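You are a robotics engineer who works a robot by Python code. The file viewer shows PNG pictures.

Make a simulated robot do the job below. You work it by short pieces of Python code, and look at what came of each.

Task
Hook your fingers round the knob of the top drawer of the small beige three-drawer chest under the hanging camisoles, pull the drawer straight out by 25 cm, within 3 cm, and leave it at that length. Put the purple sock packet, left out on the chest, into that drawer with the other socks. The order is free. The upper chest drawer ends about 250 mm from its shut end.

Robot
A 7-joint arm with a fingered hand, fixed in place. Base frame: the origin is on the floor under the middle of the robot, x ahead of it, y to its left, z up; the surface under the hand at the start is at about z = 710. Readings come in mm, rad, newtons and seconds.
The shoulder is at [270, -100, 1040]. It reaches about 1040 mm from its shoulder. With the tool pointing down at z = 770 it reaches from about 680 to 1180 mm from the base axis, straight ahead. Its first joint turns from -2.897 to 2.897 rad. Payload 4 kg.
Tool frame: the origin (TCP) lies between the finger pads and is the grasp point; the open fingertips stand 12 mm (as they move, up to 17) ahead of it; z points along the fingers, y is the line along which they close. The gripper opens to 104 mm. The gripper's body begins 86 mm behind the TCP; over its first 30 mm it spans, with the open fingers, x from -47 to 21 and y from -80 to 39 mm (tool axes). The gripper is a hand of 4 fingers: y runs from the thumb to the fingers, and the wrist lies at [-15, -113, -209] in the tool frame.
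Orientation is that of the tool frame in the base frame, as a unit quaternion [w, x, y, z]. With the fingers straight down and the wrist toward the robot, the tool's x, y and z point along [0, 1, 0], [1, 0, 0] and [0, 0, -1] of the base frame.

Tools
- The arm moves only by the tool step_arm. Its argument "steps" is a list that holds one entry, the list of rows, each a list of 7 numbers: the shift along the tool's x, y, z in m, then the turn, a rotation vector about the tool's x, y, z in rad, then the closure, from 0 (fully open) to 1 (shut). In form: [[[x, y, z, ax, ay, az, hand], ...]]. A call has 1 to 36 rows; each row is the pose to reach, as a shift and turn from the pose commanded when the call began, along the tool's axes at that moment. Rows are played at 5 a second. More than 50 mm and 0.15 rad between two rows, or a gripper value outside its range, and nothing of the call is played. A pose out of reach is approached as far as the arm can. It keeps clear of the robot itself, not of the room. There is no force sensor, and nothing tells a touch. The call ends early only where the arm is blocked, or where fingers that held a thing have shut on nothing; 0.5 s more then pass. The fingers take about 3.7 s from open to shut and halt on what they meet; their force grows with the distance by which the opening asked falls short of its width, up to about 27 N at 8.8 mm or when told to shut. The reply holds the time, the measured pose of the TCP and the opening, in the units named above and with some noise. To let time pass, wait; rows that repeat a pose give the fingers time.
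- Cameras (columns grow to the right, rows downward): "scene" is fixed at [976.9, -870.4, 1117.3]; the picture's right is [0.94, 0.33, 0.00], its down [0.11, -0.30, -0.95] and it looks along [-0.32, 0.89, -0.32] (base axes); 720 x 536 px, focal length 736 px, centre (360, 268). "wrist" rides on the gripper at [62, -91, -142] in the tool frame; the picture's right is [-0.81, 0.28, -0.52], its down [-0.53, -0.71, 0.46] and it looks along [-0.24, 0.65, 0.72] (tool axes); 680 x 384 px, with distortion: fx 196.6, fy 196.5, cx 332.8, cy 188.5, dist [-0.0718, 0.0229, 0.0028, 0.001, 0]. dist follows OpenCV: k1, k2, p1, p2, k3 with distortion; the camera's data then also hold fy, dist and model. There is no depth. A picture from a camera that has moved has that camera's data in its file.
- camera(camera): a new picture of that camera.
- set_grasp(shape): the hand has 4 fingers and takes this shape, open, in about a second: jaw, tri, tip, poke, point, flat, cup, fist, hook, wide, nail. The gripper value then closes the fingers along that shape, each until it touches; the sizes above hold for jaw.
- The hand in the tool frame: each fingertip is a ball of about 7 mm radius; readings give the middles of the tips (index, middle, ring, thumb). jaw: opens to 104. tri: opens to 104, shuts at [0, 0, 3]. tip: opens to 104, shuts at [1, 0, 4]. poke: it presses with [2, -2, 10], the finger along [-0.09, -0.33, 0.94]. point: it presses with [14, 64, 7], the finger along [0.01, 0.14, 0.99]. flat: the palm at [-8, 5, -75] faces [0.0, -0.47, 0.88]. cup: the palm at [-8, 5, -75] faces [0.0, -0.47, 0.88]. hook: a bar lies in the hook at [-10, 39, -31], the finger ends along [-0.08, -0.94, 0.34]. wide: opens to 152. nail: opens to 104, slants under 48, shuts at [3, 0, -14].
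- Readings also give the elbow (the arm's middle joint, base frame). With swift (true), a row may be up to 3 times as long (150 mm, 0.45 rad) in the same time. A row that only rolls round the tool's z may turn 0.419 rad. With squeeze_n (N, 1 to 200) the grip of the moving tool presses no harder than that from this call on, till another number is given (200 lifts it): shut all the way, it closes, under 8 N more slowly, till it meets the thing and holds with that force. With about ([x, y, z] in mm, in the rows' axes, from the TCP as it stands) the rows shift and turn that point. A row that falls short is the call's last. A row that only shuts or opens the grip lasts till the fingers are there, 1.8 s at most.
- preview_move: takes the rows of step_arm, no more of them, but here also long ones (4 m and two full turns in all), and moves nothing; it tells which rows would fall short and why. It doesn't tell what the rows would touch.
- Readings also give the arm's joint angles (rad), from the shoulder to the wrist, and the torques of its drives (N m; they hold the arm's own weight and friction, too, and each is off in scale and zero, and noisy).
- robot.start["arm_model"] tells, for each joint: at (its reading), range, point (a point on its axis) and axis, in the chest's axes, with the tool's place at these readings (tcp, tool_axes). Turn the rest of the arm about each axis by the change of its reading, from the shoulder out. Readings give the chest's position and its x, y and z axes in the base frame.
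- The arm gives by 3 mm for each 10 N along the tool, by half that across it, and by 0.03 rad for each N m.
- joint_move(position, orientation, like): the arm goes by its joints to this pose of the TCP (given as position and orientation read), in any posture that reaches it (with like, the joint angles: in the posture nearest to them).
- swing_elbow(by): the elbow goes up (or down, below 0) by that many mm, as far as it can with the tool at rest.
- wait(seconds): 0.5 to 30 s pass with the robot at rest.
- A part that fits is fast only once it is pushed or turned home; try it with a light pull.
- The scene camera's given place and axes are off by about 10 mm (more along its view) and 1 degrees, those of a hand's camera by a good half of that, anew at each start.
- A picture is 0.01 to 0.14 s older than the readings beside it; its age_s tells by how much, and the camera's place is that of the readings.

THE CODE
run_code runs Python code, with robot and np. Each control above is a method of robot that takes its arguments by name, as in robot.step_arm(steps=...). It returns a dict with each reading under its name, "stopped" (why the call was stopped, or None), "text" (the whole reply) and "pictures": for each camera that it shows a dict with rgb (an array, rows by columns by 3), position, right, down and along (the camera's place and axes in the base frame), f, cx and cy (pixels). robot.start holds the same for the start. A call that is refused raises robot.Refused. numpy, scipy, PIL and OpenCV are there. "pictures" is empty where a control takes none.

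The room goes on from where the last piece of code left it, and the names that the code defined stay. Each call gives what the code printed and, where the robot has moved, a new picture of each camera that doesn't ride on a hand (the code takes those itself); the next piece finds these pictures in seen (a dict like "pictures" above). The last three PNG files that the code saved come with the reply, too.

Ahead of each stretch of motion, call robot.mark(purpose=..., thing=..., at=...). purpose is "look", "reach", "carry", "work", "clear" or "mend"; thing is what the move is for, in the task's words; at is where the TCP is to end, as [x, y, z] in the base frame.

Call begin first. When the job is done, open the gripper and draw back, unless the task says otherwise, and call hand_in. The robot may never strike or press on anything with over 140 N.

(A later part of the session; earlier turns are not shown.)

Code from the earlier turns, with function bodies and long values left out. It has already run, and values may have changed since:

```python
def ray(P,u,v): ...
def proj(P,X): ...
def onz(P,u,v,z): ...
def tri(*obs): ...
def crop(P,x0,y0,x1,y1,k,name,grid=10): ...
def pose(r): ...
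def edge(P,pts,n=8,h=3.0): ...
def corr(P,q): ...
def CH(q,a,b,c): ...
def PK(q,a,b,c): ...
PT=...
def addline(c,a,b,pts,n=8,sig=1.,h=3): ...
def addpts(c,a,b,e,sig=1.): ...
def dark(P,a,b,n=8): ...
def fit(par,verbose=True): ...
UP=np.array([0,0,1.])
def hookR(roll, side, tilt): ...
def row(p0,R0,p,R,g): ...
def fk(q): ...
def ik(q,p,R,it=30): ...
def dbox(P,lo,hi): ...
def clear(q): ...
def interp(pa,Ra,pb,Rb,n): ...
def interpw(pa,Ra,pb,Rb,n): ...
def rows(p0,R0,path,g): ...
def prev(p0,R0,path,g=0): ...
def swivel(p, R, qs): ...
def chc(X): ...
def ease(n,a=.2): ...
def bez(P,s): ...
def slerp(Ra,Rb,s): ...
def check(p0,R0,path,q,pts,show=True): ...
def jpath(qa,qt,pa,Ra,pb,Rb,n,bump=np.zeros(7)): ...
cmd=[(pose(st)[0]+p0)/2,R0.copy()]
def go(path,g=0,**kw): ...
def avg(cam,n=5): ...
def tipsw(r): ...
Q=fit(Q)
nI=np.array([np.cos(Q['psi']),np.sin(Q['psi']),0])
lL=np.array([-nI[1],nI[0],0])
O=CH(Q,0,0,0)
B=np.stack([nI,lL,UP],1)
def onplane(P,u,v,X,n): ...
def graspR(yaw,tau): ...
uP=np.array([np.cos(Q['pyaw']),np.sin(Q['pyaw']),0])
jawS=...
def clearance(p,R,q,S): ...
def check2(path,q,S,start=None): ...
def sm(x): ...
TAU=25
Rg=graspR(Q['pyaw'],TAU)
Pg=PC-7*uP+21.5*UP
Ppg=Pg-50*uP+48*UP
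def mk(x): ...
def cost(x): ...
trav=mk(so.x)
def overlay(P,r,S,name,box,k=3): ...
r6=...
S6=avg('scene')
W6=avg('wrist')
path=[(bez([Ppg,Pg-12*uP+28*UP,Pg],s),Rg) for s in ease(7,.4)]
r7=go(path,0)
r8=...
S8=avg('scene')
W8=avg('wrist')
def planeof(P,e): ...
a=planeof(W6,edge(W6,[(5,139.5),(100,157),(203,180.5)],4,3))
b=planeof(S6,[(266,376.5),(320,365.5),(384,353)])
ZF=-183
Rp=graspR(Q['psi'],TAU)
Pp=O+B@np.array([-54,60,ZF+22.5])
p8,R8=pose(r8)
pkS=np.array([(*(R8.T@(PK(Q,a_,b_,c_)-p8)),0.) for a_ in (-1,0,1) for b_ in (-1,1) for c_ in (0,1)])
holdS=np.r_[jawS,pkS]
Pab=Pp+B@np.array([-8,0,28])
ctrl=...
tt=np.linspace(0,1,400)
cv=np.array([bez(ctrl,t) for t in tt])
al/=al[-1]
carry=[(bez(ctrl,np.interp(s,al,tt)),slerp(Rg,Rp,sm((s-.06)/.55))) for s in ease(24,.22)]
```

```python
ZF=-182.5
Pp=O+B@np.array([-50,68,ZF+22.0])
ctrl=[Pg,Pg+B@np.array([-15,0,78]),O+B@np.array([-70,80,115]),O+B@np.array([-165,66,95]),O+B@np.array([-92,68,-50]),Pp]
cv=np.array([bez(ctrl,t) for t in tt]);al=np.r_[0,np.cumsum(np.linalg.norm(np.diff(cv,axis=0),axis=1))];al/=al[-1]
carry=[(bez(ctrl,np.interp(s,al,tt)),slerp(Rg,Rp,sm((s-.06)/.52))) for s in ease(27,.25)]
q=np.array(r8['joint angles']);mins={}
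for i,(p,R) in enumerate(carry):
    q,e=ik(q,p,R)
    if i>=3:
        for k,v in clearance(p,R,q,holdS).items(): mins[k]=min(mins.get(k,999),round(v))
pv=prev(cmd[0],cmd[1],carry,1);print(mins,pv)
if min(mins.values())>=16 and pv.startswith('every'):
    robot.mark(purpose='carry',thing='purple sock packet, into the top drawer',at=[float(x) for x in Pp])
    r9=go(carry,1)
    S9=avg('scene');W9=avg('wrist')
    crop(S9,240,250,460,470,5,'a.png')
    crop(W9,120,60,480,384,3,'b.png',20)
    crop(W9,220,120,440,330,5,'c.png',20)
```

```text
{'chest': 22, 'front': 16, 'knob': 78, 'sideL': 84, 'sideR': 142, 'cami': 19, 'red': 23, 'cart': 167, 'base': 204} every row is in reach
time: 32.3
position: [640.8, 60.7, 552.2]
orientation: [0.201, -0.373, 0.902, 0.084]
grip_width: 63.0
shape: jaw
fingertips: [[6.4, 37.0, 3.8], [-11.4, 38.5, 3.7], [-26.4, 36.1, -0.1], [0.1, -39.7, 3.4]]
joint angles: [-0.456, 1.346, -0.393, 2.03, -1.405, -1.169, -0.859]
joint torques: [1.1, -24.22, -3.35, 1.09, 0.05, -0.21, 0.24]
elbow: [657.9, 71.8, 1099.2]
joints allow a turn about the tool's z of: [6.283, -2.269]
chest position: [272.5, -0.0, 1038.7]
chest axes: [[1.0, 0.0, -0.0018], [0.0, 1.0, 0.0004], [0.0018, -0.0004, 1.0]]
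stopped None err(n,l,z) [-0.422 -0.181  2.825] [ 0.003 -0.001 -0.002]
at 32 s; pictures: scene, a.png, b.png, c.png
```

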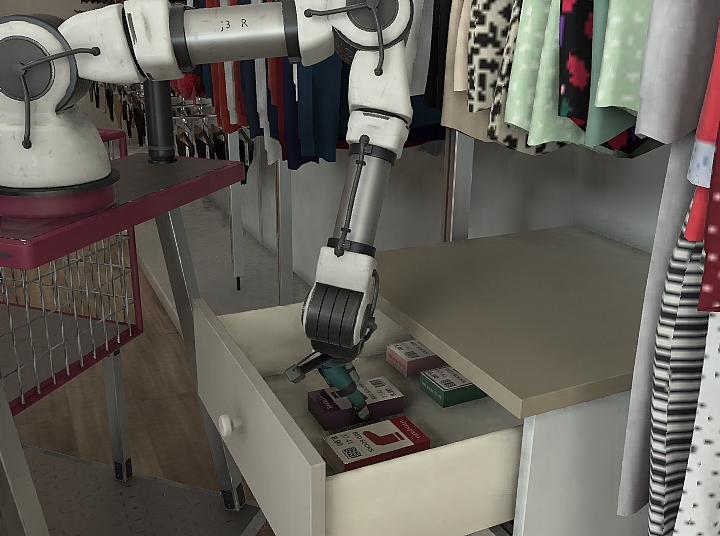

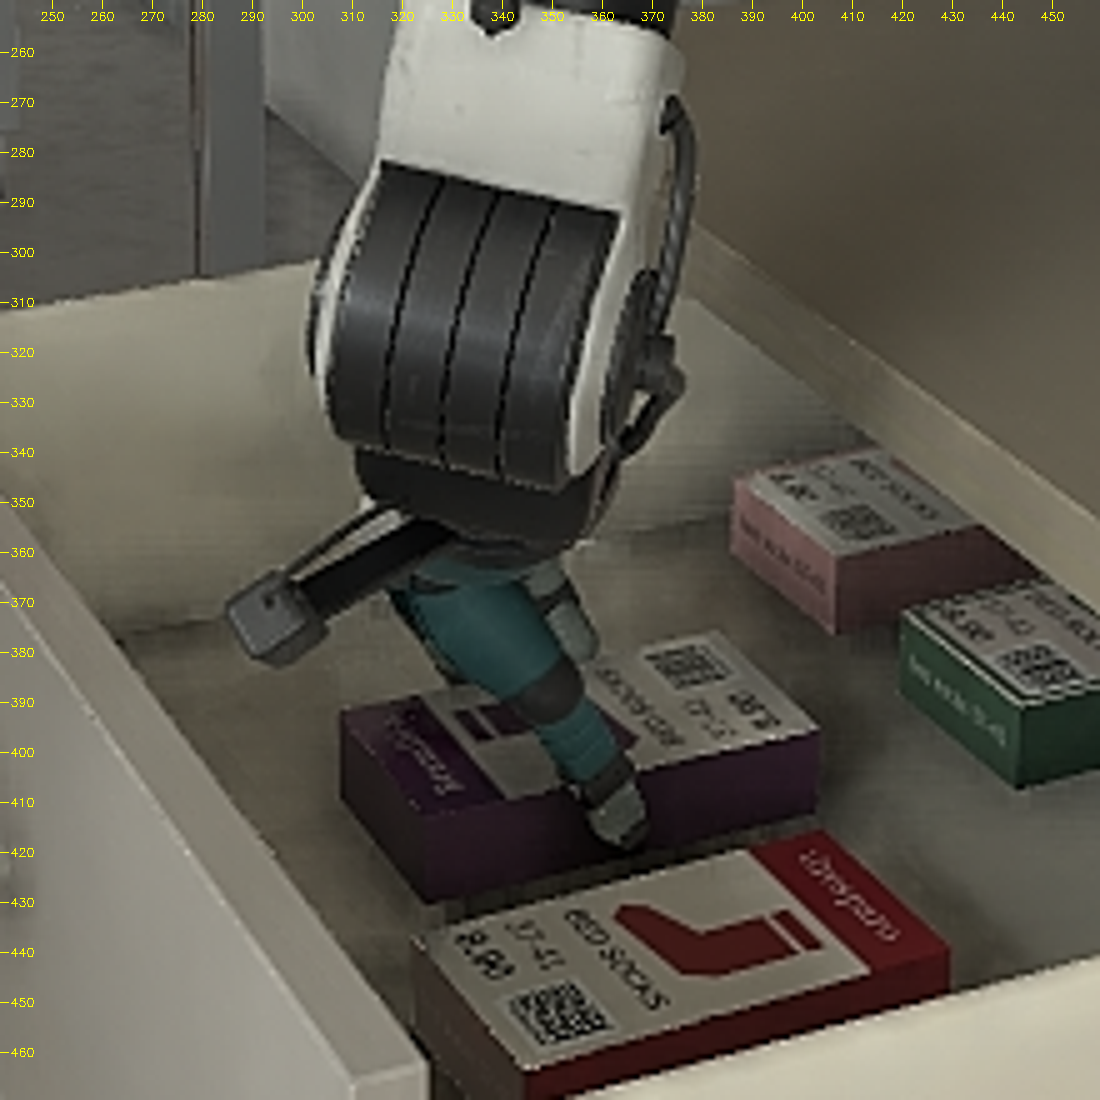

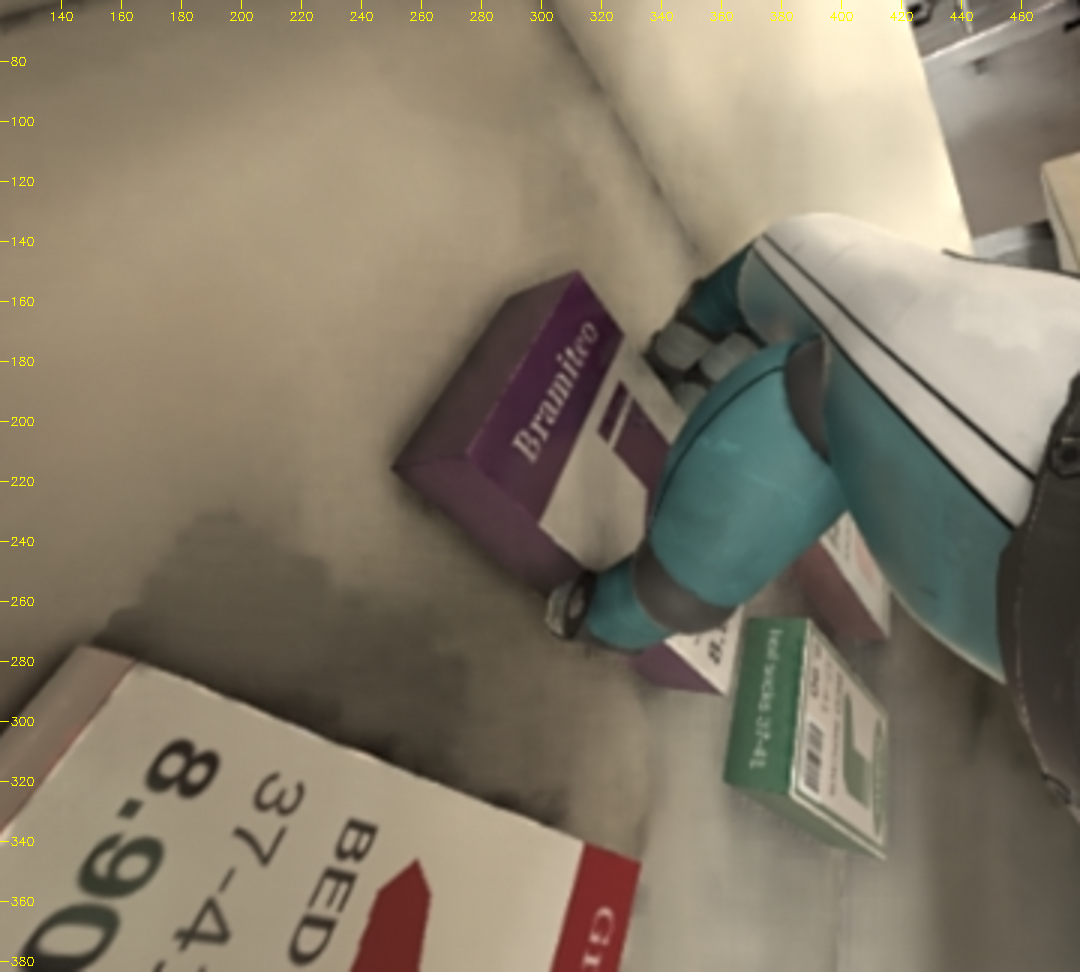

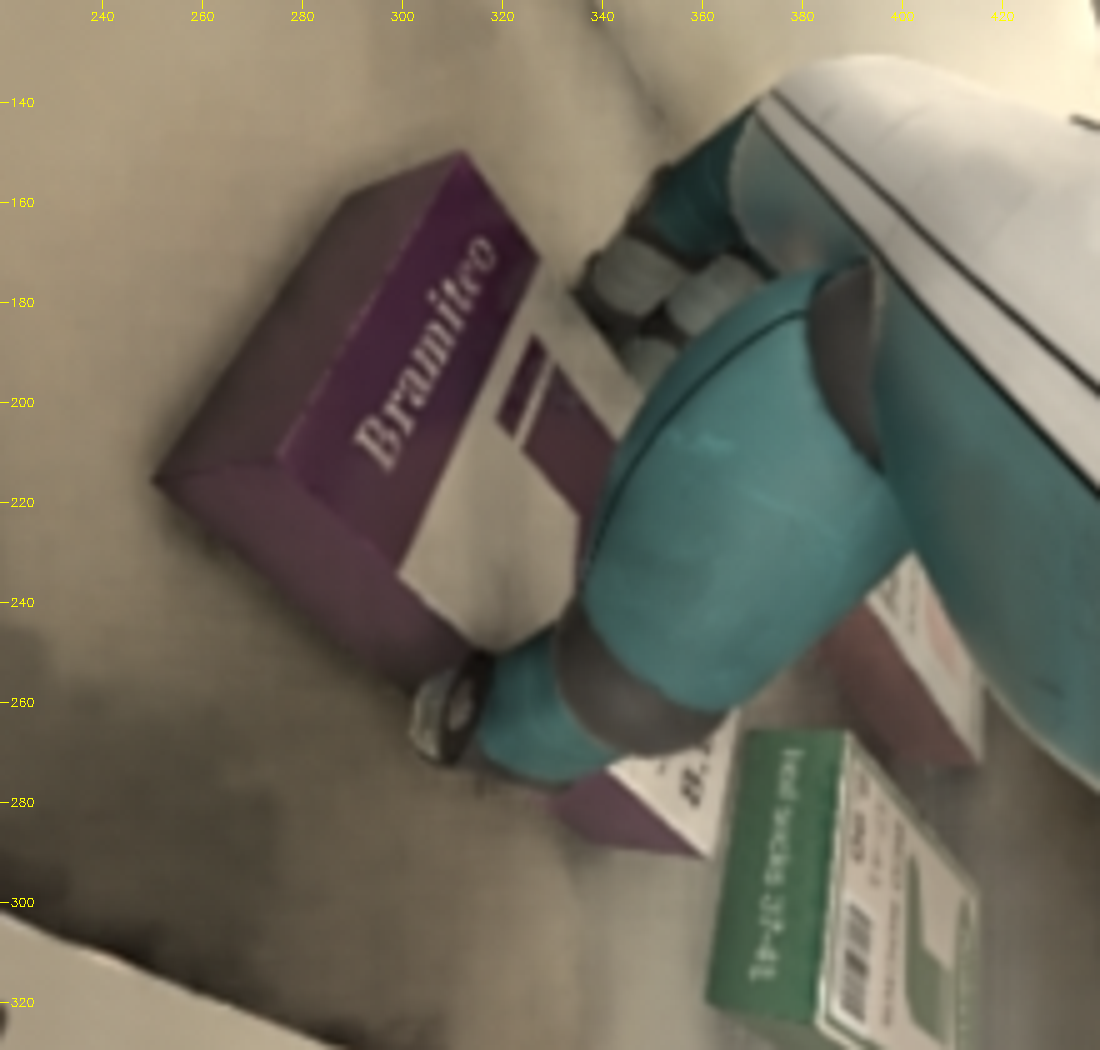

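```python
Sc=corr(S9,Q);Wc=corr(W9,Q)
for k,a,b in [('red near',(322.5,438),(165,279.5)),('red far',(404,415.5),(333,347)),('green TL',(420,372),(389,266)),('green TR',(444,390),(382.5,323.5)),('green BR',(443.5,407.3),(361,319.5)),('pink BR',(406.5,376.3),(0,0)),
  ('pur FL',(307.5,392),(312.5,149.5)),('pur FR',(324.7,412.5),(275,211.5)),('pur BR',(403,395.3),(361,291)),('pur FRb',(325,430.3),(250,215.7))]:
    if b[0]:
        X,e=tri((Sc,*a),(Wc,*b));print(k,chc(X),e)
```

```text
red near [-135.413  -23.872 -153.41 ] [0.0, 0.0]
red far [  -6.429  -20.971 -151.124] [0.2, 0.2]
green TL [  82.15    86.123 -150.395] [0.4, 0.4]
green TR [  85.604   18.482 -151.085] [0.6, 0.6]
green BR [  86.36    18.004 -180.218] [0.4, 0.4]
pur FL [-105.145  106.157 -154.903] [0.3, 0.3]
pur FR [-108.465   31.786 -150.125] [0.0, 0.0]
pur BR [  20.471   30.972 -150.986] [0.1, 0.1]
pur FRb [-107.531   32.937 -180.64 ] [0.1, 0.1]
at 32 s; pictures: none, as the robot has not moved
```

```python
Pend=O+B@np.array([-100,55,120])
ctrl=[Pp,Pp+B@np.array([-8,0,70]),O+B@np.array([-100,68,-20]),Pend]
ss2=ease(14,.3)
back=[(bez(ctrl,s),Rp) for s in ss2]
q=np.array(r9['joint angles']);mins={}
for p,R in back:
    q,e=ik(q,p,R)
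    for k,v in clearance(p,R,q,jawS).items(): mins[k]=min(mins.get(k,999),round(v))
pv=prev(cmd[0],cmd[1],back,0);print(mins,pv,q)
if min(mins.values())>=16 and pv.startswith('every'):
    robot.mark(purpose='clear',thing='purple sock packet',at=[float(x) for x in Pend])
    r10=go([(Pp,Rp)]+back,0)
    S10=avg('scene');W10=avg('wrist');Sc=corr(S10,Q)
    crop(S10,170,230,560,536,3,'a.png',20)
    crop(W10,0,0,680,384,2,'b.png',40)
    crop(S10,205,405,255,445,16,'c.png',5)
    print('drawer out, predicted knob px for 240/246.5/253:',proj(Sc,np.array([PT['kc0'](Q)-d*nI for d in (240,246.5,253)])))
```

```text
{'chest': 46, 'front': 23, 'knob': 79, 'sideL': 84, 'sideR': 144, 'cami': 19, 'red': 23, 'cart': 169, 'base': 209} every row is in reach [-0.573  0.675 -0.717  2.384 -1.875 -1.228 -0.568]
time: 37.7
position: [614.8, 18.0, 830.9]
orientation: [0.2, -0.373, 0.902, 0.082]
grip_width: 96.3
shape: jaw
fingertips: [[5.5, 58.4, 2.3], [-11.0, 59.4, 4.2], [-27.4, 59.4, 0.5], [0.5, -60.6, 1.6]]
joint angles: [-0.576, 0.661, -0.721, 2.393, -1.88, -1.22, -0.564]
joint torques: [1.56, -18.07, -3.39, -1.67, 0.18, -0.79, 0.19]
elbow: [520.3, 33.5, 1357.2]
joints allow a turn about the tool's z of: [0.698, -2.269]
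chest position: [272.5, -0.0, 1038.7]
chest axes: [[1.0, 0.0, -0.0017], [0.0, 1.0, 0.0004], [0.0017, -0.0004, 1.0]]
stopped None err(n,l,z) [0.99  1.053 1.025] [-0.001 -0.001 -0.002]
drawer out, predicted knob px for 240/246.5/253: [[230.016 423.921]
 [225.176 425.009]
 [220.309 426.103]]
at 41 s; pictures: scene, a.png, b.png, c.png
```

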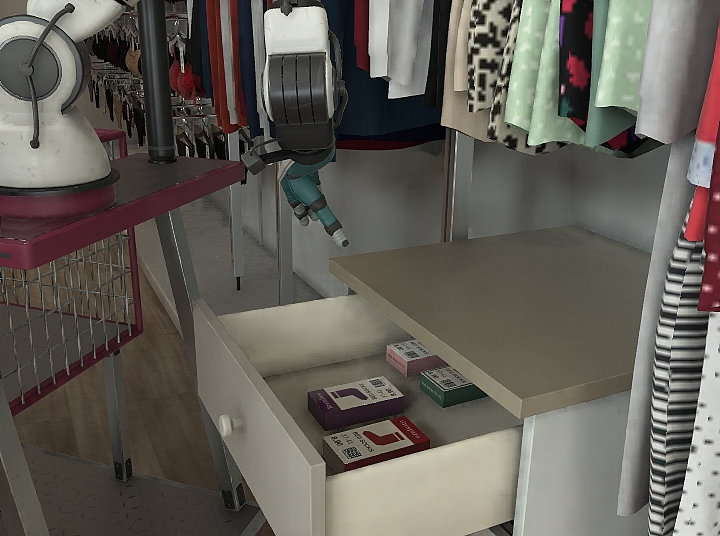

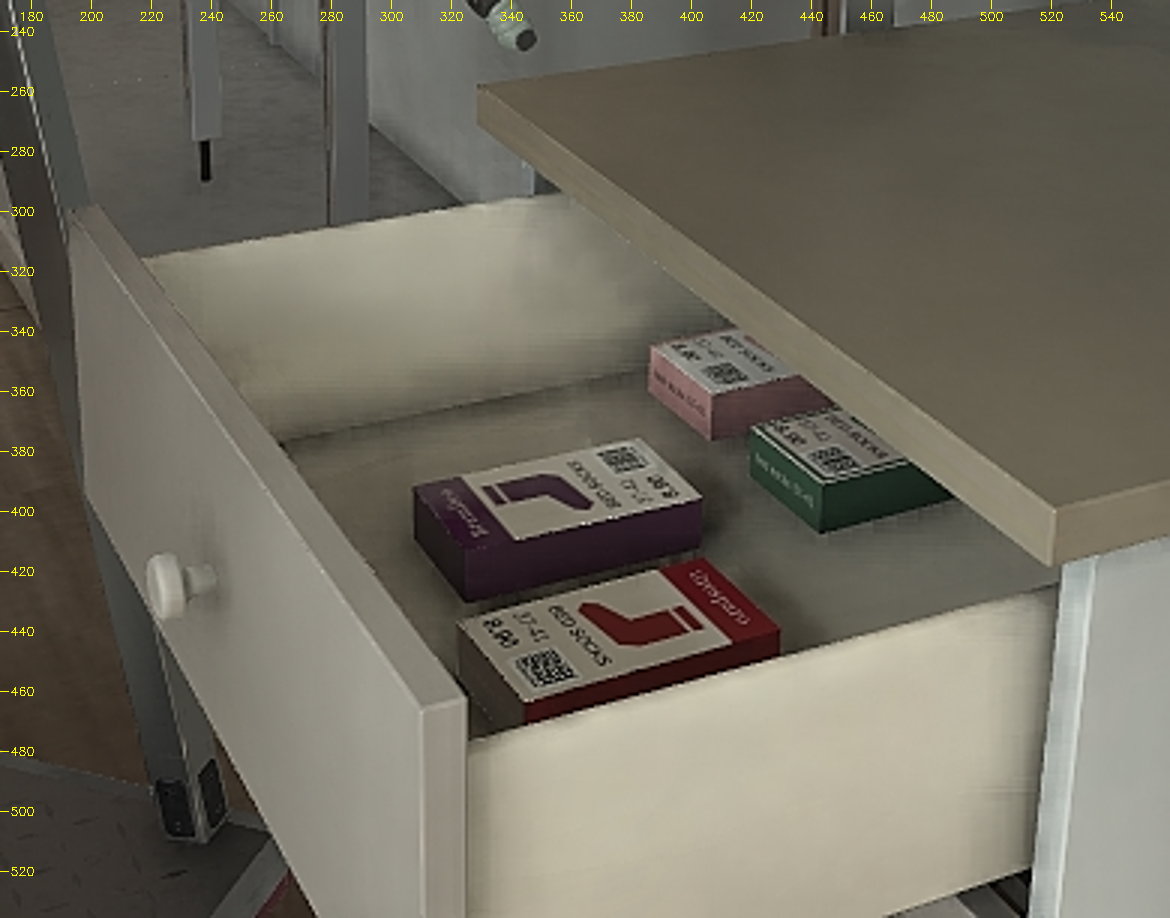

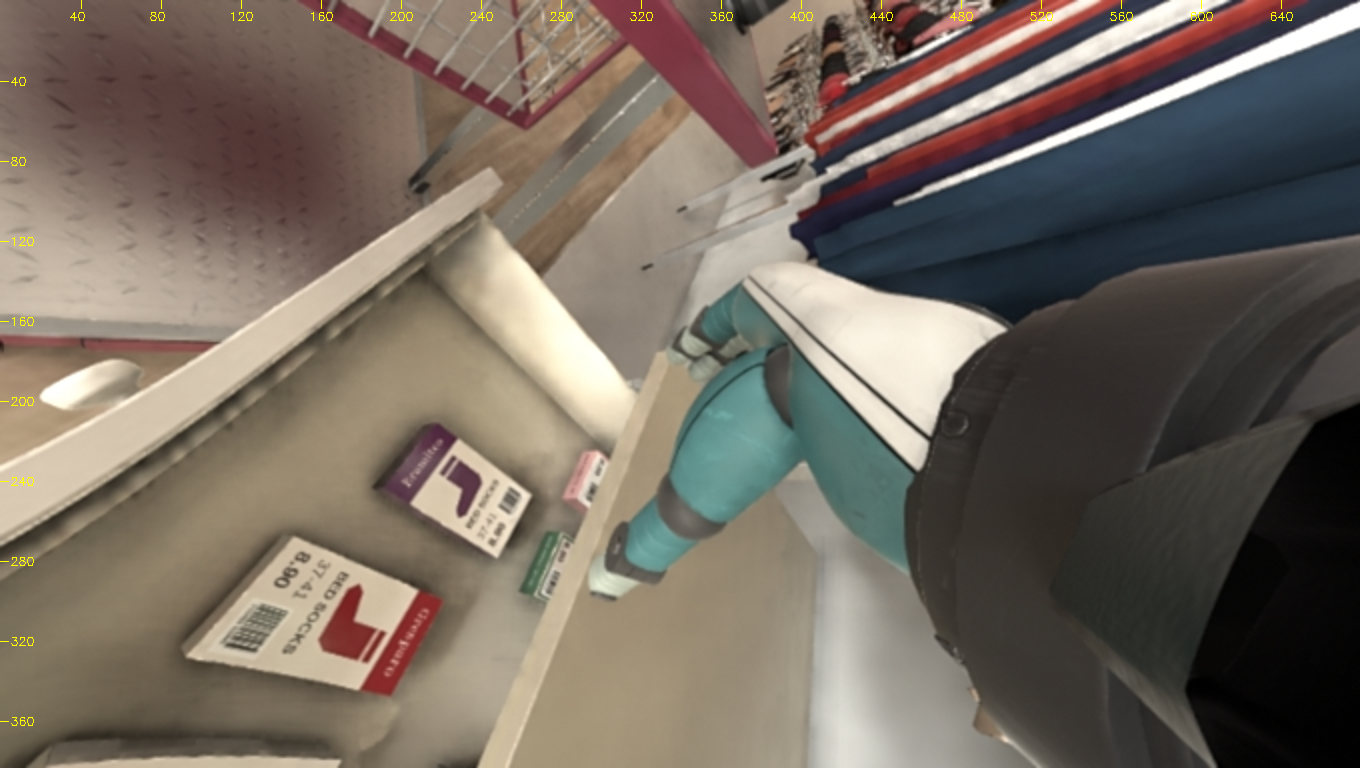

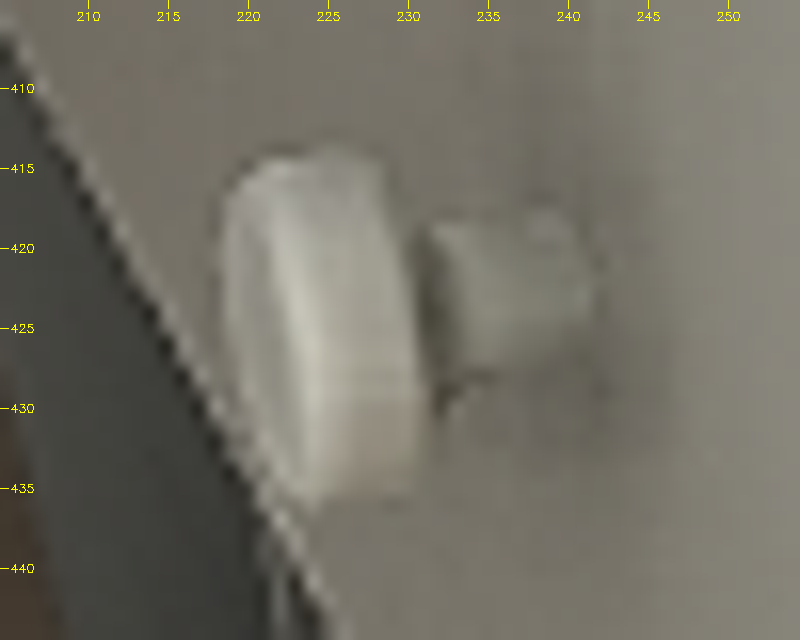

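Request:
hand_in()

```text
Handed in.
```

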